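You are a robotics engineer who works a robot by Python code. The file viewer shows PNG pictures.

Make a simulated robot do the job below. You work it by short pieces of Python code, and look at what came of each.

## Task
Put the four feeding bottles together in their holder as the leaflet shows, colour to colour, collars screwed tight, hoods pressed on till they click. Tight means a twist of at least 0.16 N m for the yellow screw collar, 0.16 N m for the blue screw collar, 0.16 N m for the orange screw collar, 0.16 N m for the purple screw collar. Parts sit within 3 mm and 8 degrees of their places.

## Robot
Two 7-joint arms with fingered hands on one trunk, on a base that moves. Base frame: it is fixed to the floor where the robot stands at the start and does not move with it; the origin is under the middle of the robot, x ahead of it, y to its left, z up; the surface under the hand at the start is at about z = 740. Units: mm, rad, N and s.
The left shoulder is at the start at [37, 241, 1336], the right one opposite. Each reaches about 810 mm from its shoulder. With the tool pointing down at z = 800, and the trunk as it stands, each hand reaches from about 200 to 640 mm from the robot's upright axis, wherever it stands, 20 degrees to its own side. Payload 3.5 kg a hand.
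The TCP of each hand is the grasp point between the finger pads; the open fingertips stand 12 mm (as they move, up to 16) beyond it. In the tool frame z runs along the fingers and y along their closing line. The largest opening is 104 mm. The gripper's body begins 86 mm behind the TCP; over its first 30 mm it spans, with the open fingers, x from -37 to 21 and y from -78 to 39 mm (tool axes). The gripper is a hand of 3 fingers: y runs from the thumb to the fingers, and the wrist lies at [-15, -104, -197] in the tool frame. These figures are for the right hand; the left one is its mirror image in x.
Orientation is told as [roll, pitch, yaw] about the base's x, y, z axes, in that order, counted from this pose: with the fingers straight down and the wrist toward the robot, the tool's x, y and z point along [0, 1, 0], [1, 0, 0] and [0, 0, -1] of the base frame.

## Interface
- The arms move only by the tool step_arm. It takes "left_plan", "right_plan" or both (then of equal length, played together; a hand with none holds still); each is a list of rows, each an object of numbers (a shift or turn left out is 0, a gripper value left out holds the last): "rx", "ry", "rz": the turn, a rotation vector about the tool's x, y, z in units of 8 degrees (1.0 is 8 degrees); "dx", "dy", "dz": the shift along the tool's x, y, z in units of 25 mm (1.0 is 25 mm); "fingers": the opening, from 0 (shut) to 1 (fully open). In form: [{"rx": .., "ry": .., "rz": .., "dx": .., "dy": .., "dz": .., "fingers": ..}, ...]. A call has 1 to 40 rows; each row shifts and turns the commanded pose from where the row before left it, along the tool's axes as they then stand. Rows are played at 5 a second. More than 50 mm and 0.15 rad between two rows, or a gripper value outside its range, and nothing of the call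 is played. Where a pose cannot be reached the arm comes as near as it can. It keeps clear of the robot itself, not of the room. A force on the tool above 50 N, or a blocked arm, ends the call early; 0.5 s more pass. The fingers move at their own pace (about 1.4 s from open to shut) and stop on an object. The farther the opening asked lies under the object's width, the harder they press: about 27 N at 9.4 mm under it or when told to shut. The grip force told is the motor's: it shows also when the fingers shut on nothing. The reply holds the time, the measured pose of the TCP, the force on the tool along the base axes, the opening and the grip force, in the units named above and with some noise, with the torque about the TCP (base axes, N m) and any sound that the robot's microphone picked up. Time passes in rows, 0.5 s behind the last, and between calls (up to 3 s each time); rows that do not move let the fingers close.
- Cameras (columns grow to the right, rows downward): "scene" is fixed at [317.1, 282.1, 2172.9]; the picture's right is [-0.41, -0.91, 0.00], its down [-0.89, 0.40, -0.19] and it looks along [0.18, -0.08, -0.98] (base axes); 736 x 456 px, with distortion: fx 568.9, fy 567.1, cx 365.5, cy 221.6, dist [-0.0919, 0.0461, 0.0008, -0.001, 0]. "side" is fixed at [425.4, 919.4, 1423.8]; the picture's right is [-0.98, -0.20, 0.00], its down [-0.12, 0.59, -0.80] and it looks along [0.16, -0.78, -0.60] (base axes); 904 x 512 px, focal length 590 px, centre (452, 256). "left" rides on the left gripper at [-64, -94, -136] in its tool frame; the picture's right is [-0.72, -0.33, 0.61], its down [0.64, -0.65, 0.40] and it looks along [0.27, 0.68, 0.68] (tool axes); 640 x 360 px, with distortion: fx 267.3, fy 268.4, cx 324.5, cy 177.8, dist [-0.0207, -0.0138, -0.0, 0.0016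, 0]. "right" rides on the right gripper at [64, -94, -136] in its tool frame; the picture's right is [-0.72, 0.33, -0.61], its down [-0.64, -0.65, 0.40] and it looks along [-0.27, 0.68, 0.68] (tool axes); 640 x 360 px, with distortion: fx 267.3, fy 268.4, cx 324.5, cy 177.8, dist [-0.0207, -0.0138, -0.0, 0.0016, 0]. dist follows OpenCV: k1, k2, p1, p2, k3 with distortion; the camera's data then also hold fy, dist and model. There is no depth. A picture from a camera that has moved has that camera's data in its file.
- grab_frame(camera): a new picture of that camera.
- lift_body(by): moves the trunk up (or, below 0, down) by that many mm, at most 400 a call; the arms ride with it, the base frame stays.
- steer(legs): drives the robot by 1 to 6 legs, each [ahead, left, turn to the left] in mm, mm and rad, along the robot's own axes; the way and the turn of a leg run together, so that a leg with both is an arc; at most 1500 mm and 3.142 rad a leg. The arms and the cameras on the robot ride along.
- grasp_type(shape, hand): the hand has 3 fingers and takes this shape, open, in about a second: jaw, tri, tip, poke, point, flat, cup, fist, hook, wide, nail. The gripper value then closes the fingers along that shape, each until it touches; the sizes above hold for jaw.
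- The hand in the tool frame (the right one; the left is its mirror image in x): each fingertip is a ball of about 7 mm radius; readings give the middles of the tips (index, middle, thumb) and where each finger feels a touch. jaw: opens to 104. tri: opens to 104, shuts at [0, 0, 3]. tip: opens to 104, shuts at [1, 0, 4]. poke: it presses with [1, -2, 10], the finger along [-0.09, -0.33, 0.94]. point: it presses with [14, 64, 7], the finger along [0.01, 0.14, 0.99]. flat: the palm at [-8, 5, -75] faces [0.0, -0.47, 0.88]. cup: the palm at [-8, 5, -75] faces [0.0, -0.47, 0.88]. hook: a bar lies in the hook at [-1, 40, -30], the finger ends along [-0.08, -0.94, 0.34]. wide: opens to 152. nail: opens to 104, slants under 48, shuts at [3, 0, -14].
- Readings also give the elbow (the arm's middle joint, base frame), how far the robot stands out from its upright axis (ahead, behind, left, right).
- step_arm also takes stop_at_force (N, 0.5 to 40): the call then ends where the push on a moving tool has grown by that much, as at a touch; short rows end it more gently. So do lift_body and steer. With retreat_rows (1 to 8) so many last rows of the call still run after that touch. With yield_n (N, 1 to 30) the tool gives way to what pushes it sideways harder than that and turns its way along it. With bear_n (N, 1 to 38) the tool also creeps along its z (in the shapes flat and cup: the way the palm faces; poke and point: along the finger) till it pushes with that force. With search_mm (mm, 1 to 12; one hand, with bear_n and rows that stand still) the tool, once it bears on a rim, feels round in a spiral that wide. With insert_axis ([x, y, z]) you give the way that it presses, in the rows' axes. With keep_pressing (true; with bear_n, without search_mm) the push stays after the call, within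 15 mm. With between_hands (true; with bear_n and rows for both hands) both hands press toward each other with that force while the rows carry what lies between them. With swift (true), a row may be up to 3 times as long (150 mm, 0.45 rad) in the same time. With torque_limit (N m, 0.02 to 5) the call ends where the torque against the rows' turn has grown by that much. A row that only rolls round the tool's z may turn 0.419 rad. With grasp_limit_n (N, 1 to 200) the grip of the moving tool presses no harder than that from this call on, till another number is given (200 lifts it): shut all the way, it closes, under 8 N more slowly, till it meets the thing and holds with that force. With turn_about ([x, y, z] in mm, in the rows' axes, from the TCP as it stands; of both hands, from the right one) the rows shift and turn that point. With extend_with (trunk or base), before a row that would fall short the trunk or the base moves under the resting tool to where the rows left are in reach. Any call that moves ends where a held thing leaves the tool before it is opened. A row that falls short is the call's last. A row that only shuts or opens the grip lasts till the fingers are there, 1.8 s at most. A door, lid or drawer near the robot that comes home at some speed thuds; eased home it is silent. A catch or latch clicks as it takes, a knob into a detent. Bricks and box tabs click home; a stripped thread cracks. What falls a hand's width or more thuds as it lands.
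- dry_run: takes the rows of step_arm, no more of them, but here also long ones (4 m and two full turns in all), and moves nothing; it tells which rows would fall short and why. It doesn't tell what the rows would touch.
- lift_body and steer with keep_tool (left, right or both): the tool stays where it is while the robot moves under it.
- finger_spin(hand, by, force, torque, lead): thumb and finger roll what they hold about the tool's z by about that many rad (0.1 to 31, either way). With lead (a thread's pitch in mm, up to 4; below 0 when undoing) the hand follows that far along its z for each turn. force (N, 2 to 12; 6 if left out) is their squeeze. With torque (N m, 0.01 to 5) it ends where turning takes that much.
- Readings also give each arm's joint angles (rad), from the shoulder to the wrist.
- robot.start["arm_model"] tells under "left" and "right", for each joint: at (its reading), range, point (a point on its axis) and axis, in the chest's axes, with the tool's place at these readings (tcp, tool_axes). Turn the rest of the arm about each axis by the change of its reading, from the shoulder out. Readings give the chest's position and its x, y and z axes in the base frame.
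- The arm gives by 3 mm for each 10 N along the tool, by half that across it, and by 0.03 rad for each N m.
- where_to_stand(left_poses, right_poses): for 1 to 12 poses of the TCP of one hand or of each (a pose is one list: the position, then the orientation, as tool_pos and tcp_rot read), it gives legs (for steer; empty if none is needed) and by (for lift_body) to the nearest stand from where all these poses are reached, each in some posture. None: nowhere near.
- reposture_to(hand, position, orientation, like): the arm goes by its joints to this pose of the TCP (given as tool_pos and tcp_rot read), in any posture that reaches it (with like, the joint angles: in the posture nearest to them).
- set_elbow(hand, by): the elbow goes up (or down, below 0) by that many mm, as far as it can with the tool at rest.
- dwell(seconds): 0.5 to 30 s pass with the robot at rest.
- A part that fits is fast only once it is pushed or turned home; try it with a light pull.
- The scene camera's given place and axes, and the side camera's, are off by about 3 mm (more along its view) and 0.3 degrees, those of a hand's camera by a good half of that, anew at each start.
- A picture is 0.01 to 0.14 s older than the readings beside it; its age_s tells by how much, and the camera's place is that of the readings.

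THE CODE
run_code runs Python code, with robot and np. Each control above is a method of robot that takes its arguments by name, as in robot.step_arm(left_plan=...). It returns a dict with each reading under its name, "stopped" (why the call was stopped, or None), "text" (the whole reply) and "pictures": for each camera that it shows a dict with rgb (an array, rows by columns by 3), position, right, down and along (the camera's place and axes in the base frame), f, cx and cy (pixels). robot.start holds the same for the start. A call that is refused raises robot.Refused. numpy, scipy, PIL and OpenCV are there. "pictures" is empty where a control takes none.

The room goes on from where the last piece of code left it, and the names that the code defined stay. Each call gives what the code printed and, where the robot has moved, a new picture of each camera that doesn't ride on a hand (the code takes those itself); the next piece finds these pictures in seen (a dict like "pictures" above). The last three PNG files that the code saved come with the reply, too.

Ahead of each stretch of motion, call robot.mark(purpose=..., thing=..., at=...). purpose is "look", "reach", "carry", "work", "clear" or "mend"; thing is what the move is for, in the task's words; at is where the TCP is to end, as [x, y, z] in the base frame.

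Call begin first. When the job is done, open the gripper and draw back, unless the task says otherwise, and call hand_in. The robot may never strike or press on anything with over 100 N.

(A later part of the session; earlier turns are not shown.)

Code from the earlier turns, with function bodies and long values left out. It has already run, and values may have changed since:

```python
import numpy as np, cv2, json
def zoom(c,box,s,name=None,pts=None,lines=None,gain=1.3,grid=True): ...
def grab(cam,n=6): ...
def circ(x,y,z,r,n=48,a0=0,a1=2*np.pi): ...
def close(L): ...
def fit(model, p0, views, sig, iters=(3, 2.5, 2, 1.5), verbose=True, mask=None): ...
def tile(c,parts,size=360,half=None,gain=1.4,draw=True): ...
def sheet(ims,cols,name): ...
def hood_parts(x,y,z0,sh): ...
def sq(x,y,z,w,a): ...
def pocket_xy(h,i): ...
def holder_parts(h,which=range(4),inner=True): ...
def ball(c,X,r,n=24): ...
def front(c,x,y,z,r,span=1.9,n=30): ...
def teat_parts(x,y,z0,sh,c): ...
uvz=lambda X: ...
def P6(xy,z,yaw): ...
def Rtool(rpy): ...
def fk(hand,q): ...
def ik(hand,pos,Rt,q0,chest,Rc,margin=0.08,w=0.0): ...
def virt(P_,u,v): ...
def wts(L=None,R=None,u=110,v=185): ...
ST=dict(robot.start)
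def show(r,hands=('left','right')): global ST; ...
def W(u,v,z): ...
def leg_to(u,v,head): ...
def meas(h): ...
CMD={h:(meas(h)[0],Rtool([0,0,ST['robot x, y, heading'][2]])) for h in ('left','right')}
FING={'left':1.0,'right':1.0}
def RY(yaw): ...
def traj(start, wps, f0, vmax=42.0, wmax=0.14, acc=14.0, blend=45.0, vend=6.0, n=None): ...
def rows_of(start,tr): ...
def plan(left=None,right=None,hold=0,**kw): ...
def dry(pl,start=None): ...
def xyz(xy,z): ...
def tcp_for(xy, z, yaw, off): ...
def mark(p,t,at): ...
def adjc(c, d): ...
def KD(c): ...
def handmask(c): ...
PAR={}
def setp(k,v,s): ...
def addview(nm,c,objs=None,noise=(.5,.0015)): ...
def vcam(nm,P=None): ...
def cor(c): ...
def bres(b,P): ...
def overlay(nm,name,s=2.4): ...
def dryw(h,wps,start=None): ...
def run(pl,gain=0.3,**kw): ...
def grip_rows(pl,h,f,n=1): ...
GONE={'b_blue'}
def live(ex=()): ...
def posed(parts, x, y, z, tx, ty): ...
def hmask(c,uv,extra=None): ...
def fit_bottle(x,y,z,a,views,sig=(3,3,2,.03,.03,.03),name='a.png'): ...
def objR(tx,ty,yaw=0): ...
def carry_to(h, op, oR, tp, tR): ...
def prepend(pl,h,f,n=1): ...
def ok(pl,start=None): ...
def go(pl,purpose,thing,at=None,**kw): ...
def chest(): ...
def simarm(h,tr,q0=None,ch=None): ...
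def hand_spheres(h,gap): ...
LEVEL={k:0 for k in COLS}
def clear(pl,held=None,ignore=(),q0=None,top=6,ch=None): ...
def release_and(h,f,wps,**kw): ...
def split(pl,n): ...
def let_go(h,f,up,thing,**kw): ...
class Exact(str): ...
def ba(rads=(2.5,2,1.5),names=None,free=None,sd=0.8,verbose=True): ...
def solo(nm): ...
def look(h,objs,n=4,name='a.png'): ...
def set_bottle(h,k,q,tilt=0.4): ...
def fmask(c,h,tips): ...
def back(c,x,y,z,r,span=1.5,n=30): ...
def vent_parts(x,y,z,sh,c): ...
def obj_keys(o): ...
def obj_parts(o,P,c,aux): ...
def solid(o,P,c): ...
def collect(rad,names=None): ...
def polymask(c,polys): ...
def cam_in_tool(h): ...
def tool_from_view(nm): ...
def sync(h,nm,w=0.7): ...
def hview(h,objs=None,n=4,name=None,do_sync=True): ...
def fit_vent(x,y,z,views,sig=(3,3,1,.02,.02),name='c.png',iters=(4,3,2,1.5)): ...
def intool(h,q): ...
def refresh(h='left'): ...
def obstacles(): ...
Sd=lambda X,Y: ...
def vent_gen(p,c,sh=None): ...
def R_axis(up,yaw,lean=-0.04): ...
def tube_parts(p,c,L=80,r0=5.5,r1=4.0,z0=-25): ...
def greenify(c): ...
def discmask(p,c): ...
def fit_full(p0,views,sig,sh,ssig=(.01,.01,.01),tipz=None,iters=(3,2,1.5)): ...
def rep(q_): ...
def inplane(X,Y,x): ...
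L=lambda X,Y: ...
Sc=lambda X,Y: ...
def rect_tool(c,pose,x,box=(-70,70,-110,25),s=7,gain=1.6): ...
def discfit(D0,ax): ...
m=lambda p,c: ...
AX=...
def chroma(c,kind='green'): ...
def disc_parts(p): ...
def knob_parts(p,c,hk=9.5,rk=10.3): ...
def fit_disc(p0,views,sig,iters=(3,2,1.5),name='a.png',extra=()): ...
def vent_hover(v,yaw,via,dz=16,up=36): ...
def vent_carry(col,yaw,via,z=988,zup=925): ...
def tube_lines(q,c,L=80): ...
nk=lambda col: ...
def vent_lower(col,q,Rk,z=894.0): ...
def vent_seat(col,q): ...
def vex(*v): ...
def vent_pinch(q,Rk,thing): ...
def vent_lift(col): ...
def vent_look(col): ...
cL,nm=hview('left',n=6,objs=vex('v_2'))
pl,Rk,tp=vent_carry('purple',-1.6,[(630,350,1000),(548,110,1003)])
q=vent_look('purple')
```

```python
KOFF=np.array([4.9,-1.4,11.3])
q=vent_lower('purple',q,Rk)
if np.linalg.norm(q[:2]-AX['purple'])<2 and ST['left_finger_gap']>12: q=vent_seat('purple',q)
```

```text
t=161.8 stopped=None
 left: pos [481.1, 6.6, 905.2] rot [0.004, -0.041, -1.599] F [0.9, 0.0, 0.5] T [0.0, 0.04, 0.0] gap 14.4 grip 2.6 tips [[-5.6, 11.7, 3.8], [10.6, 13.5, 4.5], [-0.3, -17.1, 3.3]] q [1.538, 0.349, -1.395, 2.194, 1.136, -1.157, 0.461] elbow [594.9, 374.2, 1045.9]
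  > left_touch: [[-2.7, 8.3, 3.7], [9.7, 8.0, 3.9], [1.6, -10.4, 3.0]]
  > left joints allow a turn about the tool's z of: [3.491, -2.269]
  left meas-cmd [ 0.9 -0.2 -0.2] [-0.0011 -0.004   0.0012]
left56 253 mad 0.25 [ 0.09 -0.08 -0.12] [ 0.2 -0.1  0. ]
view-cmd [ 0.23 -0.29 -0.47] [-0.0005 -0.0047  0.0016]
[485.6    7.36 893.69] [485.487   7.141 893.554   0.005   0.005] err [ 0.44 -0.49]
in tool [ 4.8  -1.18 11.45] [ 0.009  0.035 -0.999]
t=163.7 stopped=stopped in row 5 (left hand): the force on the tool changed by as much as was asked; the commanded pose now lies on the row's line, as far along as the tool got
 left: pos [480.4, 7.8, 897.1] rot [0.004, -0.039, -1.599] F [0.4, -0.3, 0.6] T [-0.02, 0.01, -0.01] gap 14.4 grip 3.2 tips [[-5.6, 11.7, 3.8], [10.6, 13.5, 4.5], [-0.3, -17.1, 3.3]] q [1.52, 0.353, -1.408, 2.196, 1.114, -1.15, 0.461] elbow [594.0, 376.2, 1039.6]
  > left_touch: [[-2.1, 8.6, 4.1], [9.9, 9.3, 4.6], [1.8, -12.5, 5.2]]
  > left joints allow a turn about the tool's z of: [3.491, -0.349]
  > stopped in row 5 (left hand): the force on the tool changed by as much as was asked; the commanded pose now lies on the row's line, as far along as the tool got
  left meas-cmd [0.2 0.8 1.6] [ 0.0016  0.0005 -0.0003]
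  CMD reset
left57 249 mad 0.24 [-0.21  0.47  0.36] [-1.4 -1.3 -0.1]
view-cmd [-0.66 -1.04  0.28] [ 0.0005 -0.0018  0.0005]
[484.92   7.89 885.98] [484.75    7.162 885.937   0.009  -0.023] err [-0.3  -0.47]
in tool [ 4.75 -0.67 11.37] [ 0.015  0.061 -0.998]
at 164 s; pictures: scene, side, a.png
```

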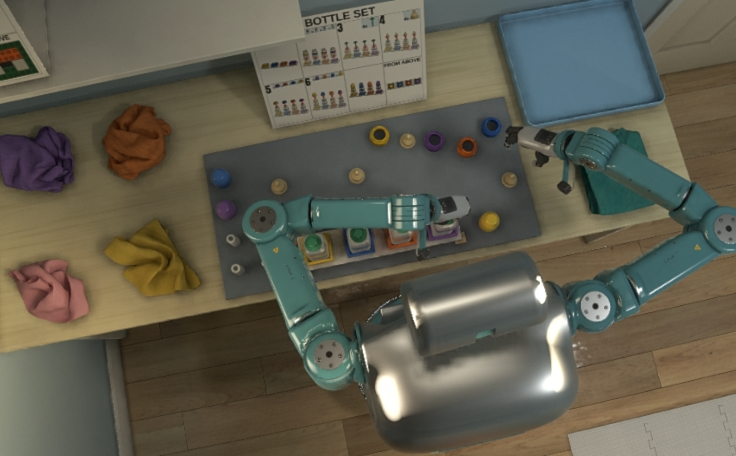

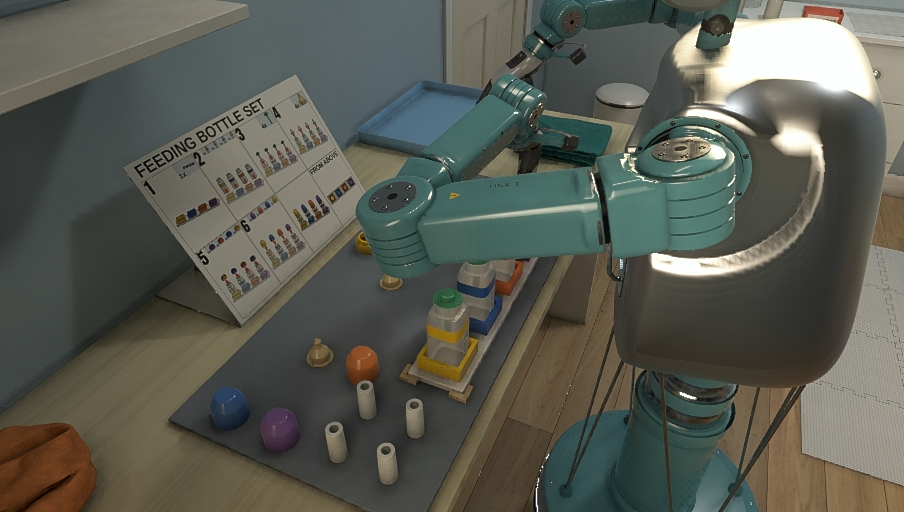

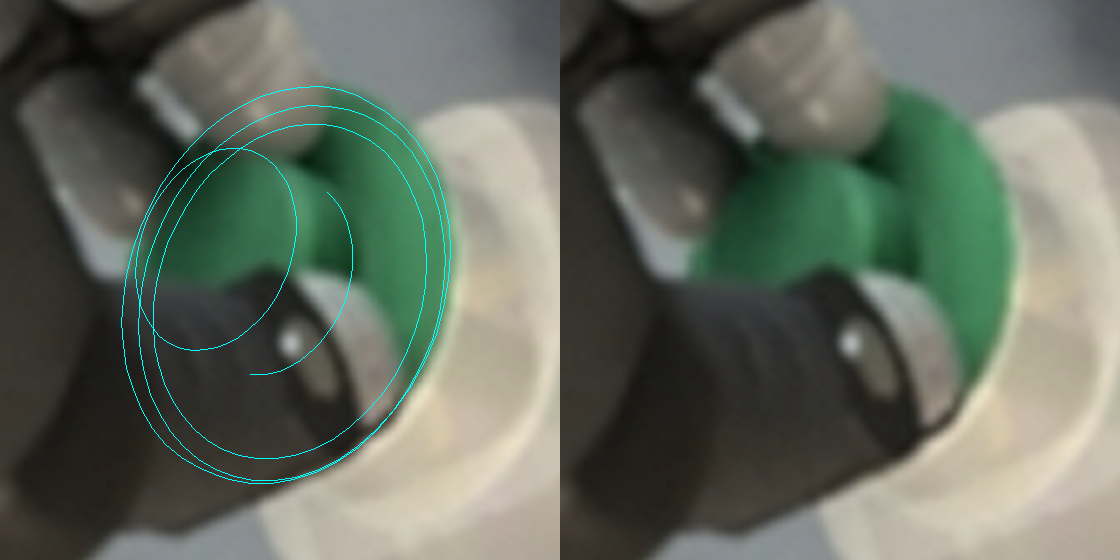

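```python
LEVEL['purple']=2
def toff(h,z=13.8): return np.array([2.4 if h=='left' else -2.4,-0.6,z])
def hover(h,xy,z,yaw,f_rel,f,via,up,off,zhi=None,lean=-0.04,**kw):
    Rk=R_axis([0,0,1],yaw,lean); tp=xyz(xy,749.3)-Rk@off
    p_,R_=CMD[h]; wps=[]; bl=[]
    if up: wps.append((p_+[0,0,up],None,None)); bl.append(up*0.55)
    for w in via: wps.append((np.array(w[:3],float),(R_axis([0,0,1],w[3],lean) if len(w)>3 else None),f)); bl.append(50)
    wps+=[(xyz(tp[:2],zhi or z+55),Rk,f),(xyz(tp[:2],z),Rk,f)]; bl.append(40)
    kw={'acc':12,'vend':5,**kw}
    pl=release_and(h,f_rel,wps,blend=bl,**kw) if f_rel is not None else plan(**{h:wps},blend=bl,**kw)
    return pl,Rk,tp
pl,Rk,tp=hover('left',PAR['t_1'],806,-1.57,0.23,0.34,[(600,80,925)],38,toff('left'))
print([t[0].round(0) for t in pl['left']]); clear(pl)
r=go(pl,'reach','teat for the blue bottle',at=tp)
cL,nm=hview('left',n=6,objs=vex())
zoom(cL,(0,0,640,360),2,'a.png',grid=False,gain=1.5)
tile(cL,teat_parts(*PAR['t_1'],749.3,PAR['tsh'],cL),size=800,gain=1.5).save('b.png')
```

```text
[array([480.,   7., 897.]), array([480.,   7., 908.]), array([484.,  10., 929.]), array([512.,  27., 933.]), array([547.,  48., 930.]), array([582.,  69., 925.]), array([615.,  91., 912.]), array([645., 112., 894.]), array([673., 131., 874.]), array([688., 142., 849.]), array([692., 144., 827.]), array([693., 145., 813.]), array([693., 145., 806.])]
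left rows 13 ikerr 0.3 end q [ 1.33  0.73 -1.3   1.64  1.61 -0.96 -0.6 ] elbow [ 554.  490. 1013.] min elbow z 1013
    [('tip', 'A_purple', -8, 0), ('thumb', 'A_purple', 4, 0), ('fing', 'A_purple', 5, 0), ('tip', 't_1', 11, 12), ('thumb', 't_1', 25, 12), ('fing', 't_1', 28, 12)]
t=167.6 stopped=None
 left: pos [691.5, 145.2, 805.6] rot [-0.003, -0.04, -1.569] F [0.3, -0.1, -0.6] T [0.02, 0.02, -0.01] gap 33.9 grip 0.1 tips [[-5.5, 24.7, 3.6], [12.2, 24.1, 3.9], [0.0, -25.3, 3.1]] q [1.314, 0.724, -1.278, 1.639, 1.595, -0.972, -0.602] elbow [551.7, 489.2, 1007.3]
  > left joints allow a turn about the tool's z of: [2.443, -3.316]
  left meas-cmd [-1.   0.6 -0.4] [-0.      0.003   0.0009]
left58 486 mad 0.26 [ 0.19 -0.52  0.79] [ 0.5 -1.4  0.6]
view-cmd [-0.31 -0.91 -0.99] [-0.0027  0.0031 -0.0002]
at 168 s; pictures: scene, side, a.png, b.png
```

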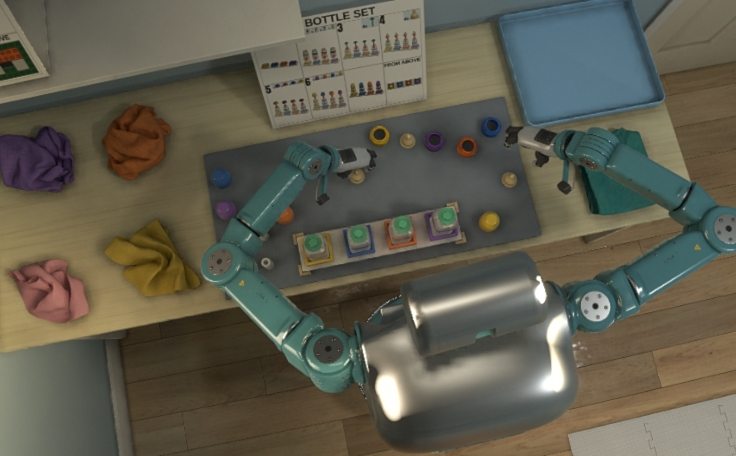

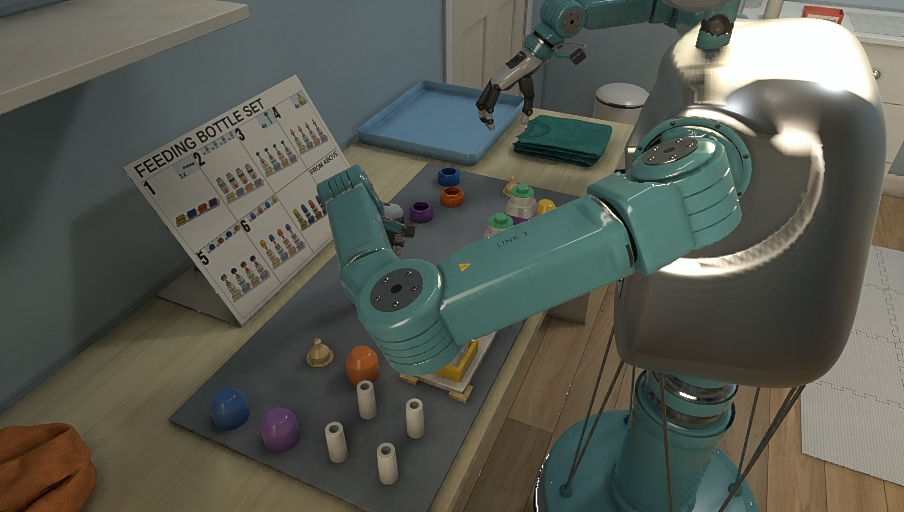

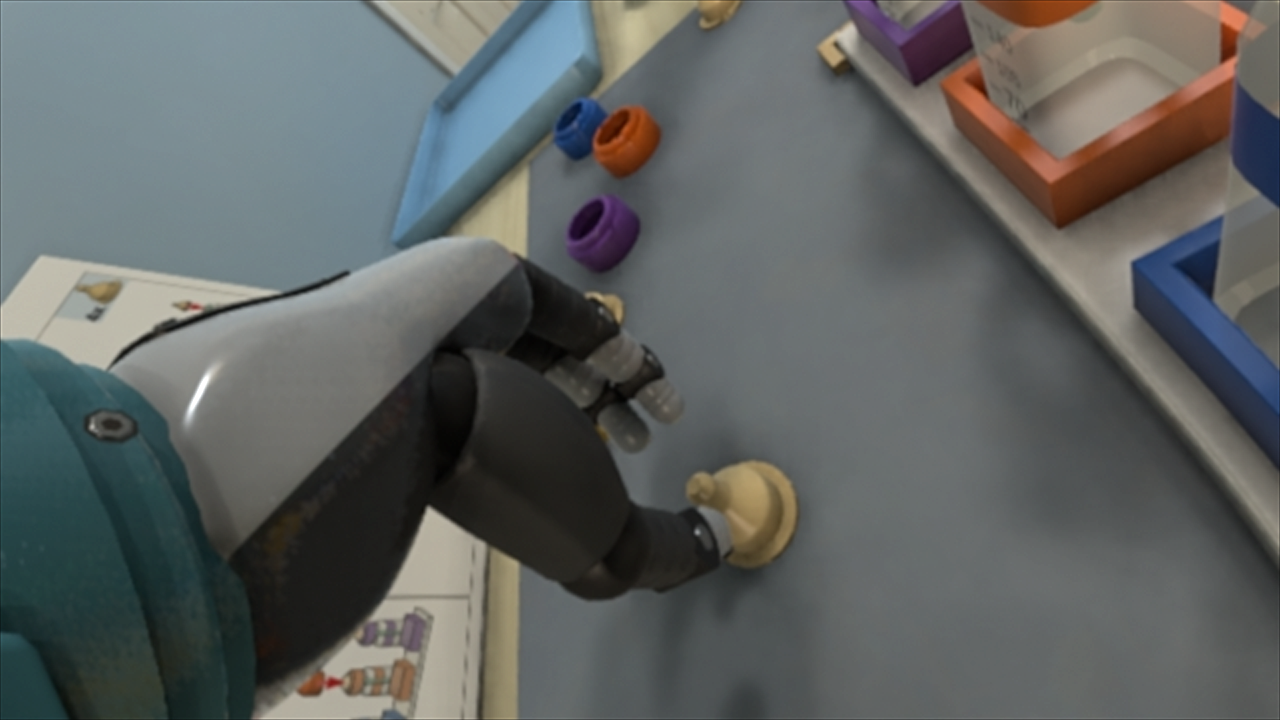

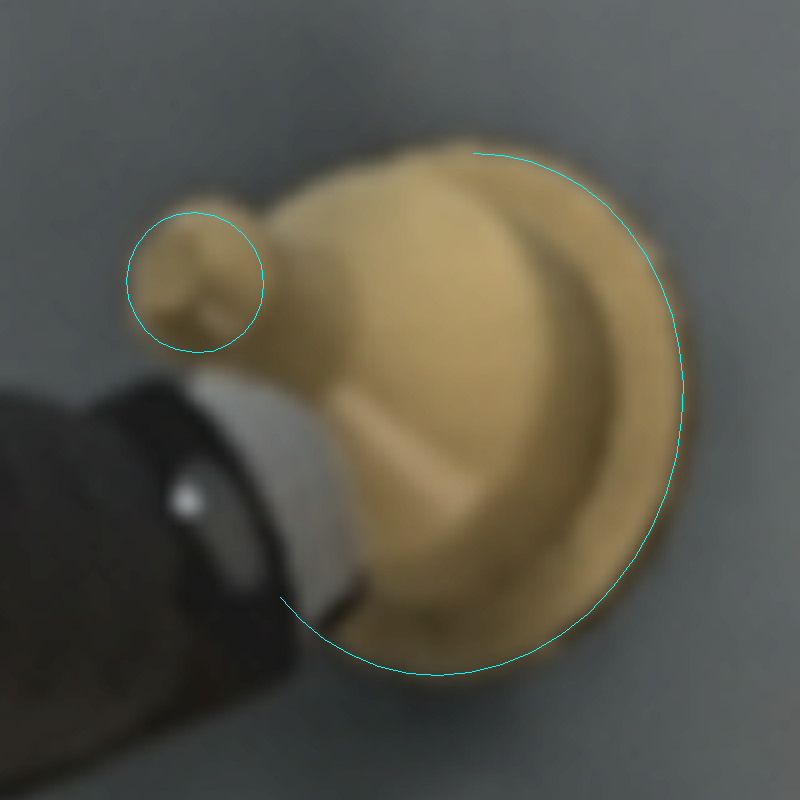

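```python
def teat_model(p,c,sh):
    x,y,z=p[:3]; Rf,tf,Rc,h1,R2,h2,Rn,h3=sh
    P_=[('hull',np.vstack([circ(x,y,z,Rf),circ(x,y,z+tf,Rf),circ(x,y,z+h1,Rc),circ(x,y,z+h2,R2)])),('line',front(c,x,y,z+tf,Rc,1.2)),('line',front(c,x,y,z+h1,Rc,1.2)),('hull',np.vstack([circ(x,y,z+h3-5,Rn),circ(x,y,z+h3,Rn*0.55)]))]
    return posed(P_,*p[:5])
cR,nmR=hview('right',n=6,objs=vex())
cd=cor(grab('side')); cd['name']='sideX'
TS=np.array([20.5,2.5,15,11.5,7,22,5.8,40.])
views=[(cL,'t_1'),(cR,'t_3'),(cd,'t_0')]
sheet([tile(c,teat_model([*PAR[t],749.3,0,0],c,TS),size=520,gain=1.6,draw=d) for d in (True,False) for c,t in views],3,'a.png')
```

```text
right59 655 mad 0.22 [ 0.02  0.4  -0.17] [ 0.4 -0.7  0.5]
view-cmd [-0.48  0.6  -0.31] [-0.0019 -0.0042 -0.0001]
at 168 s; pictures: a.png
```

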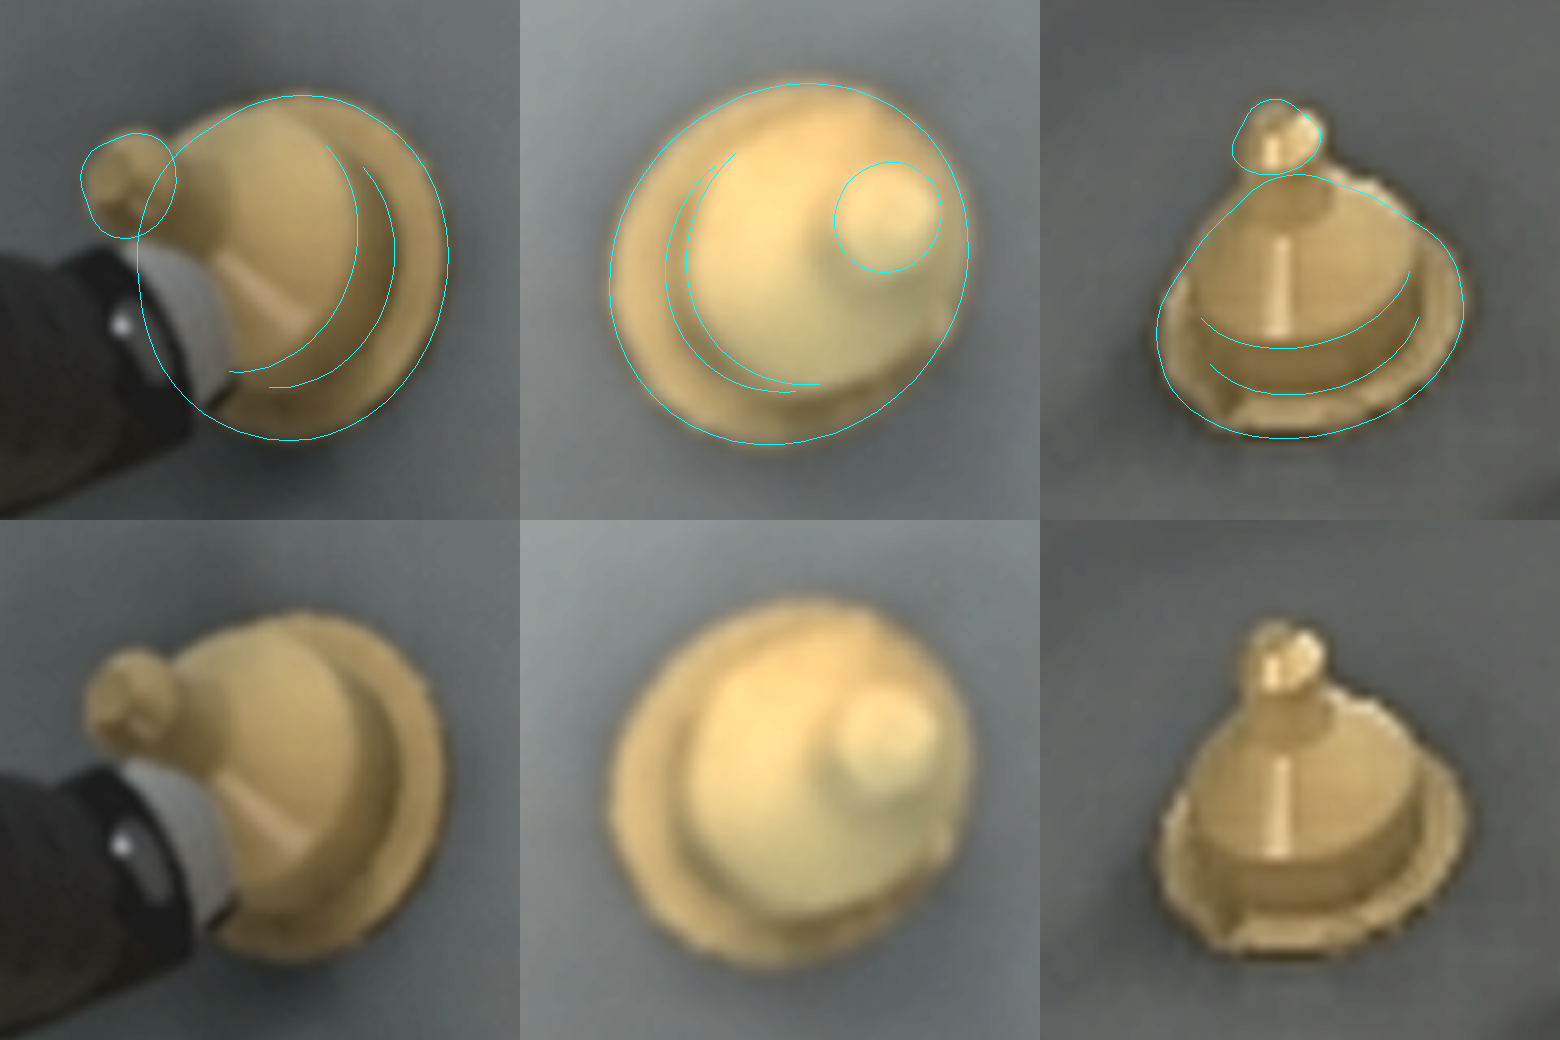

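```python
TS=np.array([20.5,2.5,15.3,12,7,22,5.6,39.5])
def teat_fitparts(p,c):
    P_=teat_model([p[0],p[1],p[2],0,0],c,TS); x,y,z=p[:3]
    return posed([('line',front(c,x,y,z+1,20.5,1.75)),P_[1],P_[2],P_[3]],*p[:5])
def fit_teat(p0,views,sig,name='a.png',extra=(),iters=(2.5,2,1.5)):
    q=fit(teat_fitparts,p0,views,sig,iters=iters,mask=hmask,verbose=False)
    if name: sheet([t for c in views for t in (tile(c,teat_model(q,c,TS)+list(extra),size=560,gain=1.7),tile(c,teat_model(q,c,TS)+list(extra),size=560,gain=1.7,draw=False))],2,name)
    return q
q=fit_teat([*PAR['t_1'],749.3,0,0],[cL],(2,2,.1,.002,.002),name=None); print(q.round(2),PAR['t_1']); intool('left',q)
def teat_pinch(h,xy,Rk,thing,ex):
    tp=xyz(xy,749.3)-Rk@toff(h,13.6)
    pl=plan(**{h:[(tp+[0,0,12],Rk,0.34),(tp,Rk,0.34)]},acc=8,vend=2.5,blend=6)
    grip_rows(pl,h,0.0,6)
    r=go(pl,'reach',thing,grasp_limit_n=4)
    c,nm=hview(h,n=6,objs=vex(ex))
    p_,R_=CMD[h]; e=p_+R_@toff(h,13.6); print(e)
    q=fit_teat([*e[:2],749.3,0,0],[c],(1.5,1.5,.3,.01,.01)); print(q.round(3)); intool(h,q); return q
q=teat_pinch('left',(q[:2]+PAR['t_1'])/2,Rk,'teat for the blue bottle','t_1')
```

```text
[694.87 144.17 749.33  -0.    -0.  ] [694.92748774 144.67199768]
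in tool [ 3.04 -2.34 55.8 ] [-0.003  0.043 -0.999]
t=170.7 stopped=None
 left: pos [692.2, 145.4, 762.7] rot [-0.003, -0.04, -1.569] F [1.1, -0.1, 0.5] T [-0.02, -0.01, 0.0] gap 24.0 grip 3.6 tips [[-6.5, 17.3, 3.8], [10.5, 18.3, 4.2], [-0.5, -21.3, 3.0]] q [1.239, 0.698, -1.288, 1.571, 1.574, -0.915, -0.674] elbow [549.2, 484.6, 989.2]
  > left_mean force: [0.04, 0.07, 0.04]
  > left_touch: [[-3.8, 12.1, 3.1], [7.5, 13.8, 4.5], [-0.9, -16.8, 3.8]]
  > right_mean force: [0.08, -0.05, -0.17]
  > left joints allow a turn about the tool's z of: [2.269, -3.316]
  left meas-cmd [-0.3  1.  -0.2] [-0.      0.003   0.0009]
left60 173 mad 0.22 [ 0.18 -0.47 -0.35] [1.8 0.2 0.3]
view-cmd [ 0.04 -0.42  0.7 ] [-0.0028  0.0026  0.0004]
[694.80245571 144.41121037 749.71728444]
[694.861 143.976 749.321   0.015  -0.002]
in tool [ 2.46 -0.18 14.01] [ 0.013  0.044 -0.999]
at 171 s; pictures: scene, side, a.png
```

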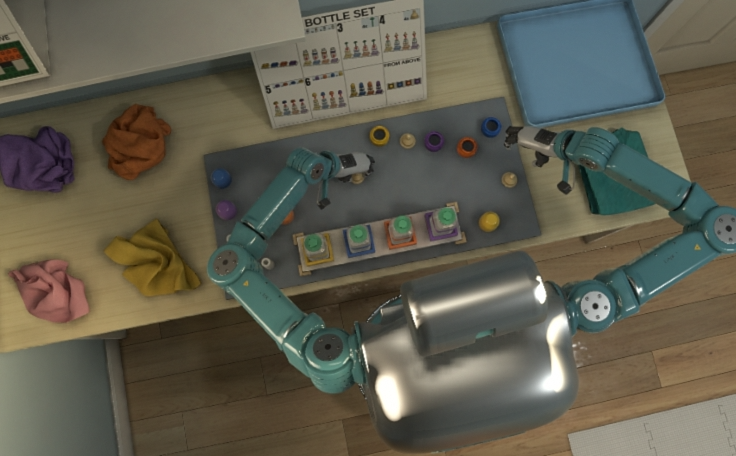

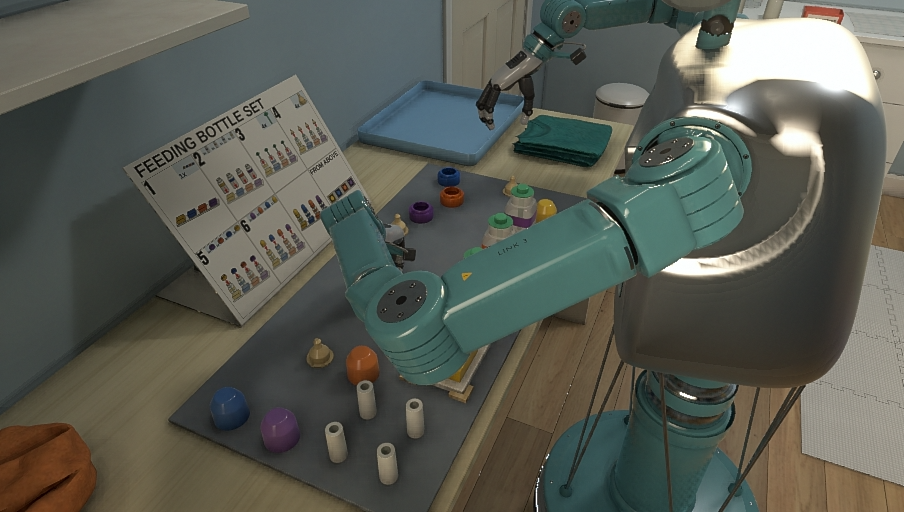

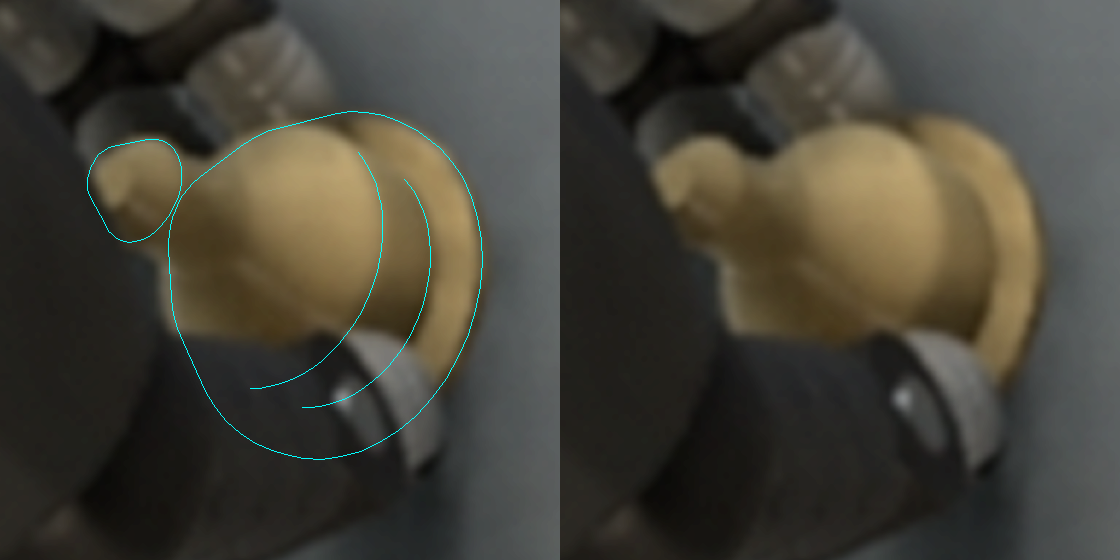

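```python
GONE.add('t_1')
def part_carry(h,col,yaw,off,via,zbase,zpass,lean=-0.04,up=45,**kw):
    # off: the part's base centre in the tool; zbase: where the base is to end; zpass: base height on the way in
    Rk=R_axis([0,0,1],yaw,lean); tp=xyz(AX[col],zbase)-Rk@off
    p_,R_=CMD[h]; f=FING[h]
    wps=[(p_+[0,0,up],None,f)]+[(np.array(w[:3],float),(R_axis([0,0,1],w[3],lean) if len(w)>3 else None),f) for w in via]+[(tp+[0,0,zpass-zbase],Rk,f),(tp,Rk,f)]
    kw={'acc':10,'vmax':38,'vend':4,**kw}
    pl=plan(**{h:wps},blend=[up*0.7]+[50]*len(via)+[18],**kw)
    return pl,Rk,tp
TO=np.array([2.45,-0.6,14.0])
pl,Rk,tp=part_carry('left','blue',-1.6,TO,[(610,180,945)],899,925,up=90)
print([t[0].round(0) for t in pl['left']]); clear(pl,held=(21,14,24))
r=go(pl,'carry','teat for the blue bottle',at=tp-[0,0,13])
def teat_look(h,col,TO):
    c,nm=hview(h,n=6,objs=vex())
    p_,R_=CMD[h]; e=p_+R_@TO
    q=fit_teat([*e,0,0],[c],(1.2,1.2,.5,.015,.015),extra=disc_parts([*AX[col],886,0,0])); print(e.round(2),q.round(3),'err',(q[:2]-AX[col]).round(2)); intool(h,q); return q
q=teat_look('left','blue',TO)
```

```text
[array([692., 144., 772.]), array([692., 144., 790.]), array([691., 145., 816.]), array([682., 149., 849.]), array([666., 156., 880.]), array([645., 165., 906.]), array([620., 176., 929.]), array([590., 188., 941.]), array([563., 199., 942.]), array([541., 207., 940.]), array([530., 212., 929.]), array([529., 212., 918.]), array([529., 212., 913.])]
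left rows 13 ikerr 0.1 end q [ 1.39  1.17 -1.17  2.44  1.61 -1.03 -0.17] elbow [ 488.  595. 1069.] min elbow z 994
    [('held', 'A_blue', 1, 12), ('tip', 'A_blue', 3, 12), ('thumb', 'A_blue', 19, 12), ('fing', 'A_blue', 20, 12), ('cam', 'A_yellow', 52, 0), ('fing', 'A_orange', 53, 12)]
t=173.7 stopped=None
 left: pos [529.1, 211.4, 911.6] rot [0.0, -0.035, -1.599] F [0.5, 0.0, -1.0] T [-0.02, 0.0, 0.02] gap 23.5 grip 4.3 tips [[-6.5, 17.3, 3.8], [10.5, 18.3, 4.2], [-0.5, -21.3, 3.0]] q [1.393, 1.169, -1.168, 2.445, 1.607, -1.037, -0.159] elbow [491.4, 590.8, 1068.3]
  > left_touch: [[-3.9, 13.1, 3.3], [7.8, 14.0, 5.4], [-0.2, -15.5, 3.1]]
  > left joints allow a turn about the tool's z of: [3.491, -0.175]
  left meas-cmd [-0.  -0.6 -1.4] [ 0.005  -0.0001  0.001 ]
left61 387 mad 0.23 [ 0.44 -0.64 -0.14] [ 0.   0.3 -1.2]
view-cmd [-0.08  0.21 -0.84] [ 0.0013  0.0006 -0.0001]
[531.5  211.97 897.98] [530.966 213.234 898.174   0.001   0.006] err [-0.6   1.26]
in tool [ 1.88 -1.84 13.76] [ 0.001  0.031 -1.   ]
at 174 s; pictures: scene, side, a.png
```

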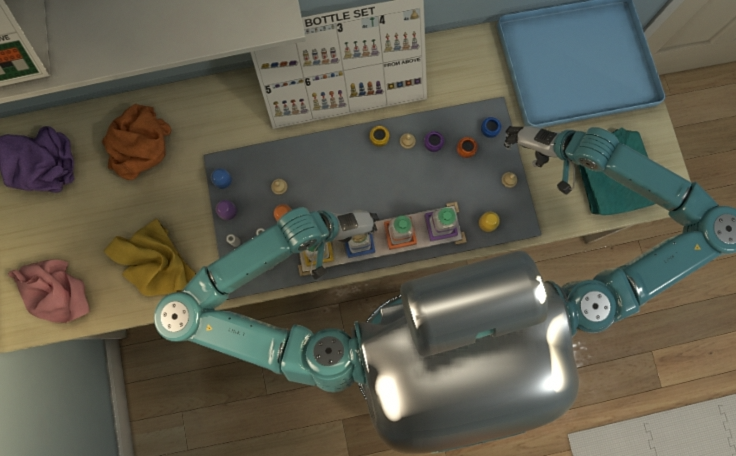

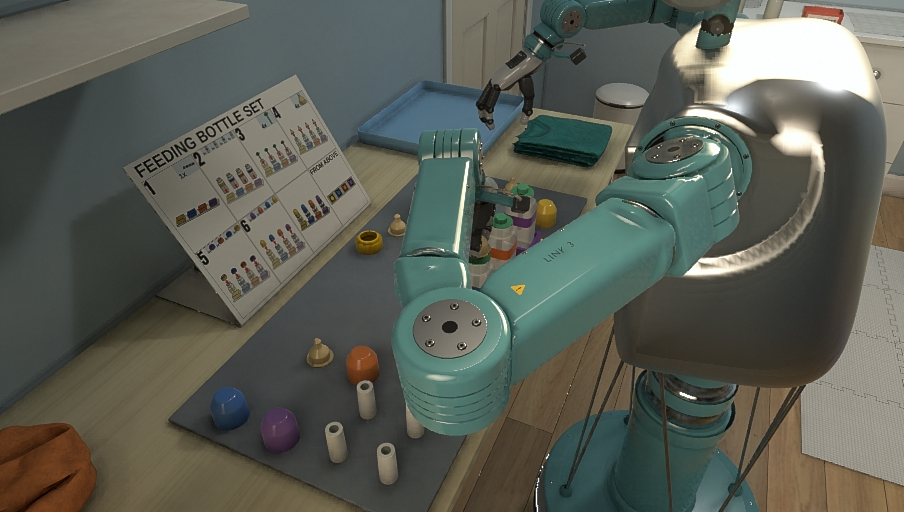

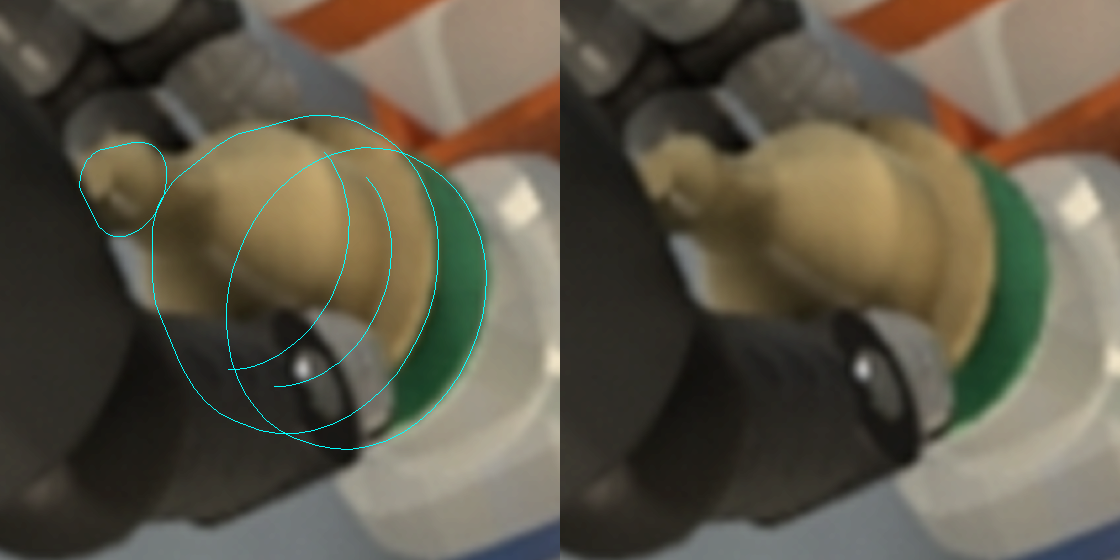

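```python
def teat_seat(h,col,q,TO,w=0.6):
    p_,R_=CMD[h]; e=p_+R_@TO; c_=w*q[:2]+(1-w)*e[:2]; d=AX[col]-c_; D=e[2]-886+1.8; n=int(np.ceil(D/2.6))
    pl={h:[(p_+[d[0],d[1],-z],R_,0.0) for z in np.linspace(D/n,D,n)]}
    r=go(pl,'carry','teat for the %s bottle'%col,stop_at_force=2.0)
    return teat_look(h,col,TO)
q=teat_seat('left','blue',q,TO)
```

```text
t=175.3 stopped=None
 left: pos [528.9, 210.6, 898.7] rot [0.0, -0.035, -1.599] F [-1.1, 0.2, 0.1] T [-0.03, 0.0, 0.01] gap 23.5 grip 4.1 tips [[-6.5, 17.3, 3.8], [10.5, 18.3, 4.2], [-0.5, -21.3, 3.0]] q [1.36, 1.166, -1.187, 2.442, 1.566, -1.014, -0.168] elbow [486.4, 594.4, 1061.5]
  > left_touch: [[-3.3, 13.9, 3.3], [8.8, 14.0, 4.4], [0.1, -15.6, 3.0]]
  > left joints allow a turn about the tool's z of: [3.491, -0.175]
  left meas-cmd [-0.5 -0.6  0.5] [ 0.0026 -0.0005  0.0008]
left62 406 mad 0.23 [-0.02 -0.34 -0.47] [ 0.1 -0.3 -0.1]
view-cmd [0.13 0.11 0.2 ] [-0.0002  0.001  -0.0001]
[531.81 211.12 884.48] [531.72  211.847 884.449   0.003  -0.002] err [ 0.15 -0.12]
in tool [ 2.34 -1.33 14.01] [ 0.002  0.039 -0.999]
at 175 s; pictures: scene, side, a.png
```

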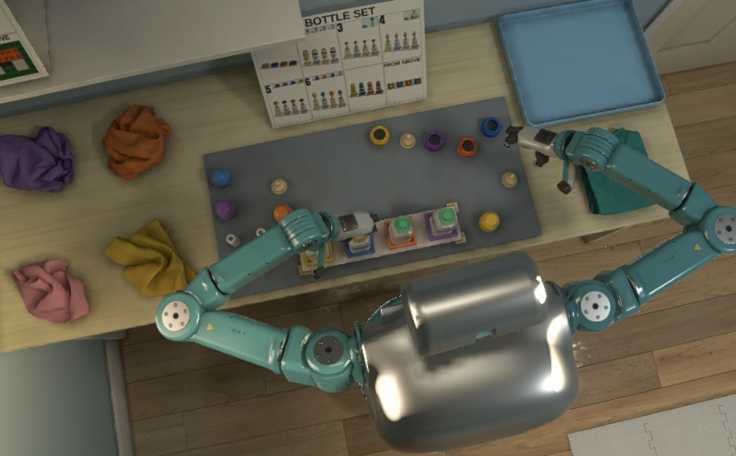

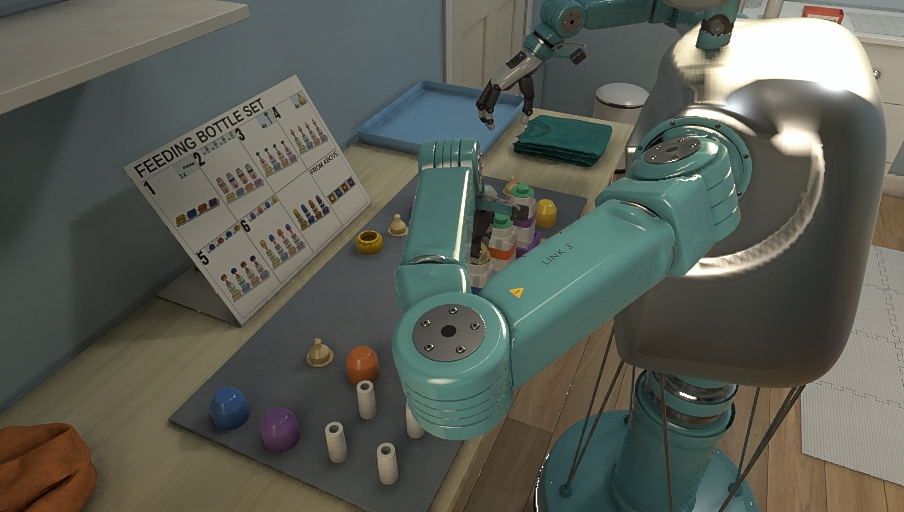

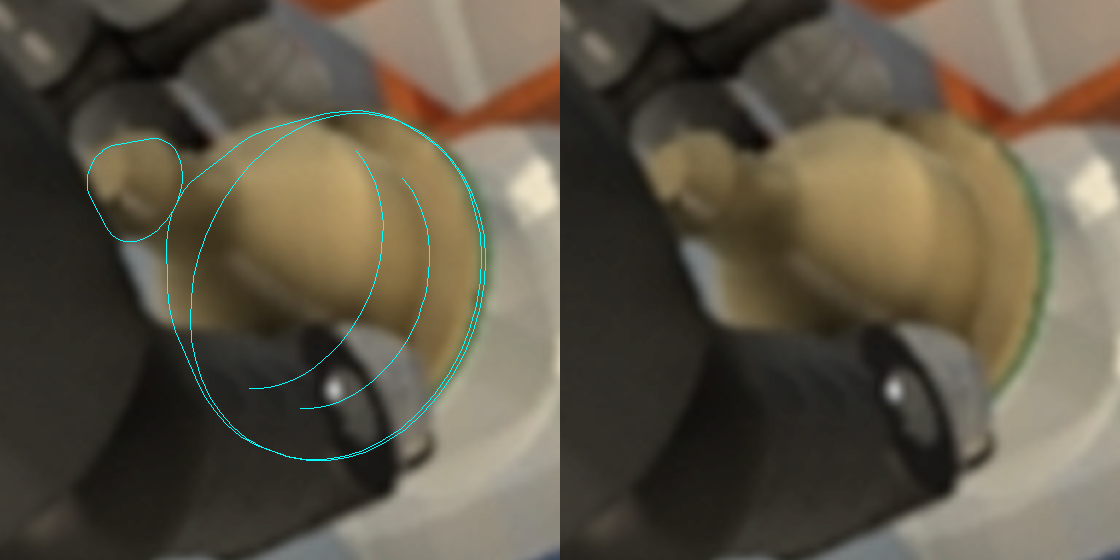

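```python
LEVEL['blue']=3
pl,Rk,tp=hover('left',PAR['t_0'],806,-1.57,0.34,0.34,[(640,275,935)],62,toff('left'))
print([t[0].round(0) for t in pl['left']]); clear(pl)
r=go(pl,'reach','teat for the yellow bottle',at=tp)
cL,nm=hview('left',n=6,objs=vex())
q=fit_teat([*PAR['t_0'],749.3,0,0],[cL],(2,2,.1,.002,.002),name=None); print(q.round(2),PAR['t_0']); intool('left',q)
zoom(cL,(0,0,640,360),2,'a.png',grid=False,gain=1.5)
cs=cor(grab('scene')); cs['name']='sceneX'; cd=cor(grab('side')); cd['name']='sideX'
sheet([tile(c,teat_model([*AX['blue'],885,0,0],c,TS),size=480,gain=1.4,draw=d) for d in (True,False) for c in (cL,cs,cd)],3,'b.png')
```

```text
[array([529., 211., 898.]), array([529., 211., 909.]), array([529., 211., 930.]), array([544., 219., 954.]), array([578., 239., 949.]), array([612., 259., 941.]), array([644., 278., 929.]), array([675., 296., 911.]), array([705., 314., 891.]), array([732., 329., 871.]), array([746., 337., 847.]), array([749., 340., 826.]), array([749., 340., 812.]), array([749., 340., 806.])]
left rows 14 ikerr 0.3 end q [ 1.26  1.01 -1.14  1.35  1.95 -1.18 -1.22] elbow [ 509.  563. 1031.] min elbow z 1031
    [('tip', 'A_blue', -4, 0), ('thumb', 'A_blue', 4, 0), ('fing', 'A_blue', 8, 0), ('tip', 't_0', 11, 13), ('thumb', 't_0', 25, 13), ('fing', 't_0', 28, 13)]
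t=179.4 stopped=None
 left: pos [750.1, 339.8, 805.3] rot [0.006, -0.041, -1.569] F [-0.8, 0.0, -0.4] T [0.01, -0.01, 0.0] gap 33.9 grip 0.1 tips [[-6.1, 25.4, 5.4], [11.5, 25.3, 3.5], [0.0, -26.2, 2.7]] q [1.257, 1.018, -1.15, 1.363, 1.955, -1.171, -1.215] elbow [509.7, 568.2, 1030.1]
  > left joints allow a turn about the tool's z of: [1.92, -3.665]
  left meas-cmd [ 0.7  0.1 -0.7] [-0.001  -0.006   0.0012]
left63 558 mad 0.24 [ 0.35  0.54 -0.6 ] [ 0.3 -0.7  2.3]
view-cmd [-0.32 -0.57 -0.34] [-0.0026 -0.0066  0.001 ]
[751.63 339.18 749.34   0.    -0.  ] [751.75840331 339.74281629]
in tool [ 1.91 -2.21 56.18] [ 0.007  0.044 -0.999]
at 179 s; pictures: scene, side, a.png, b.png
```

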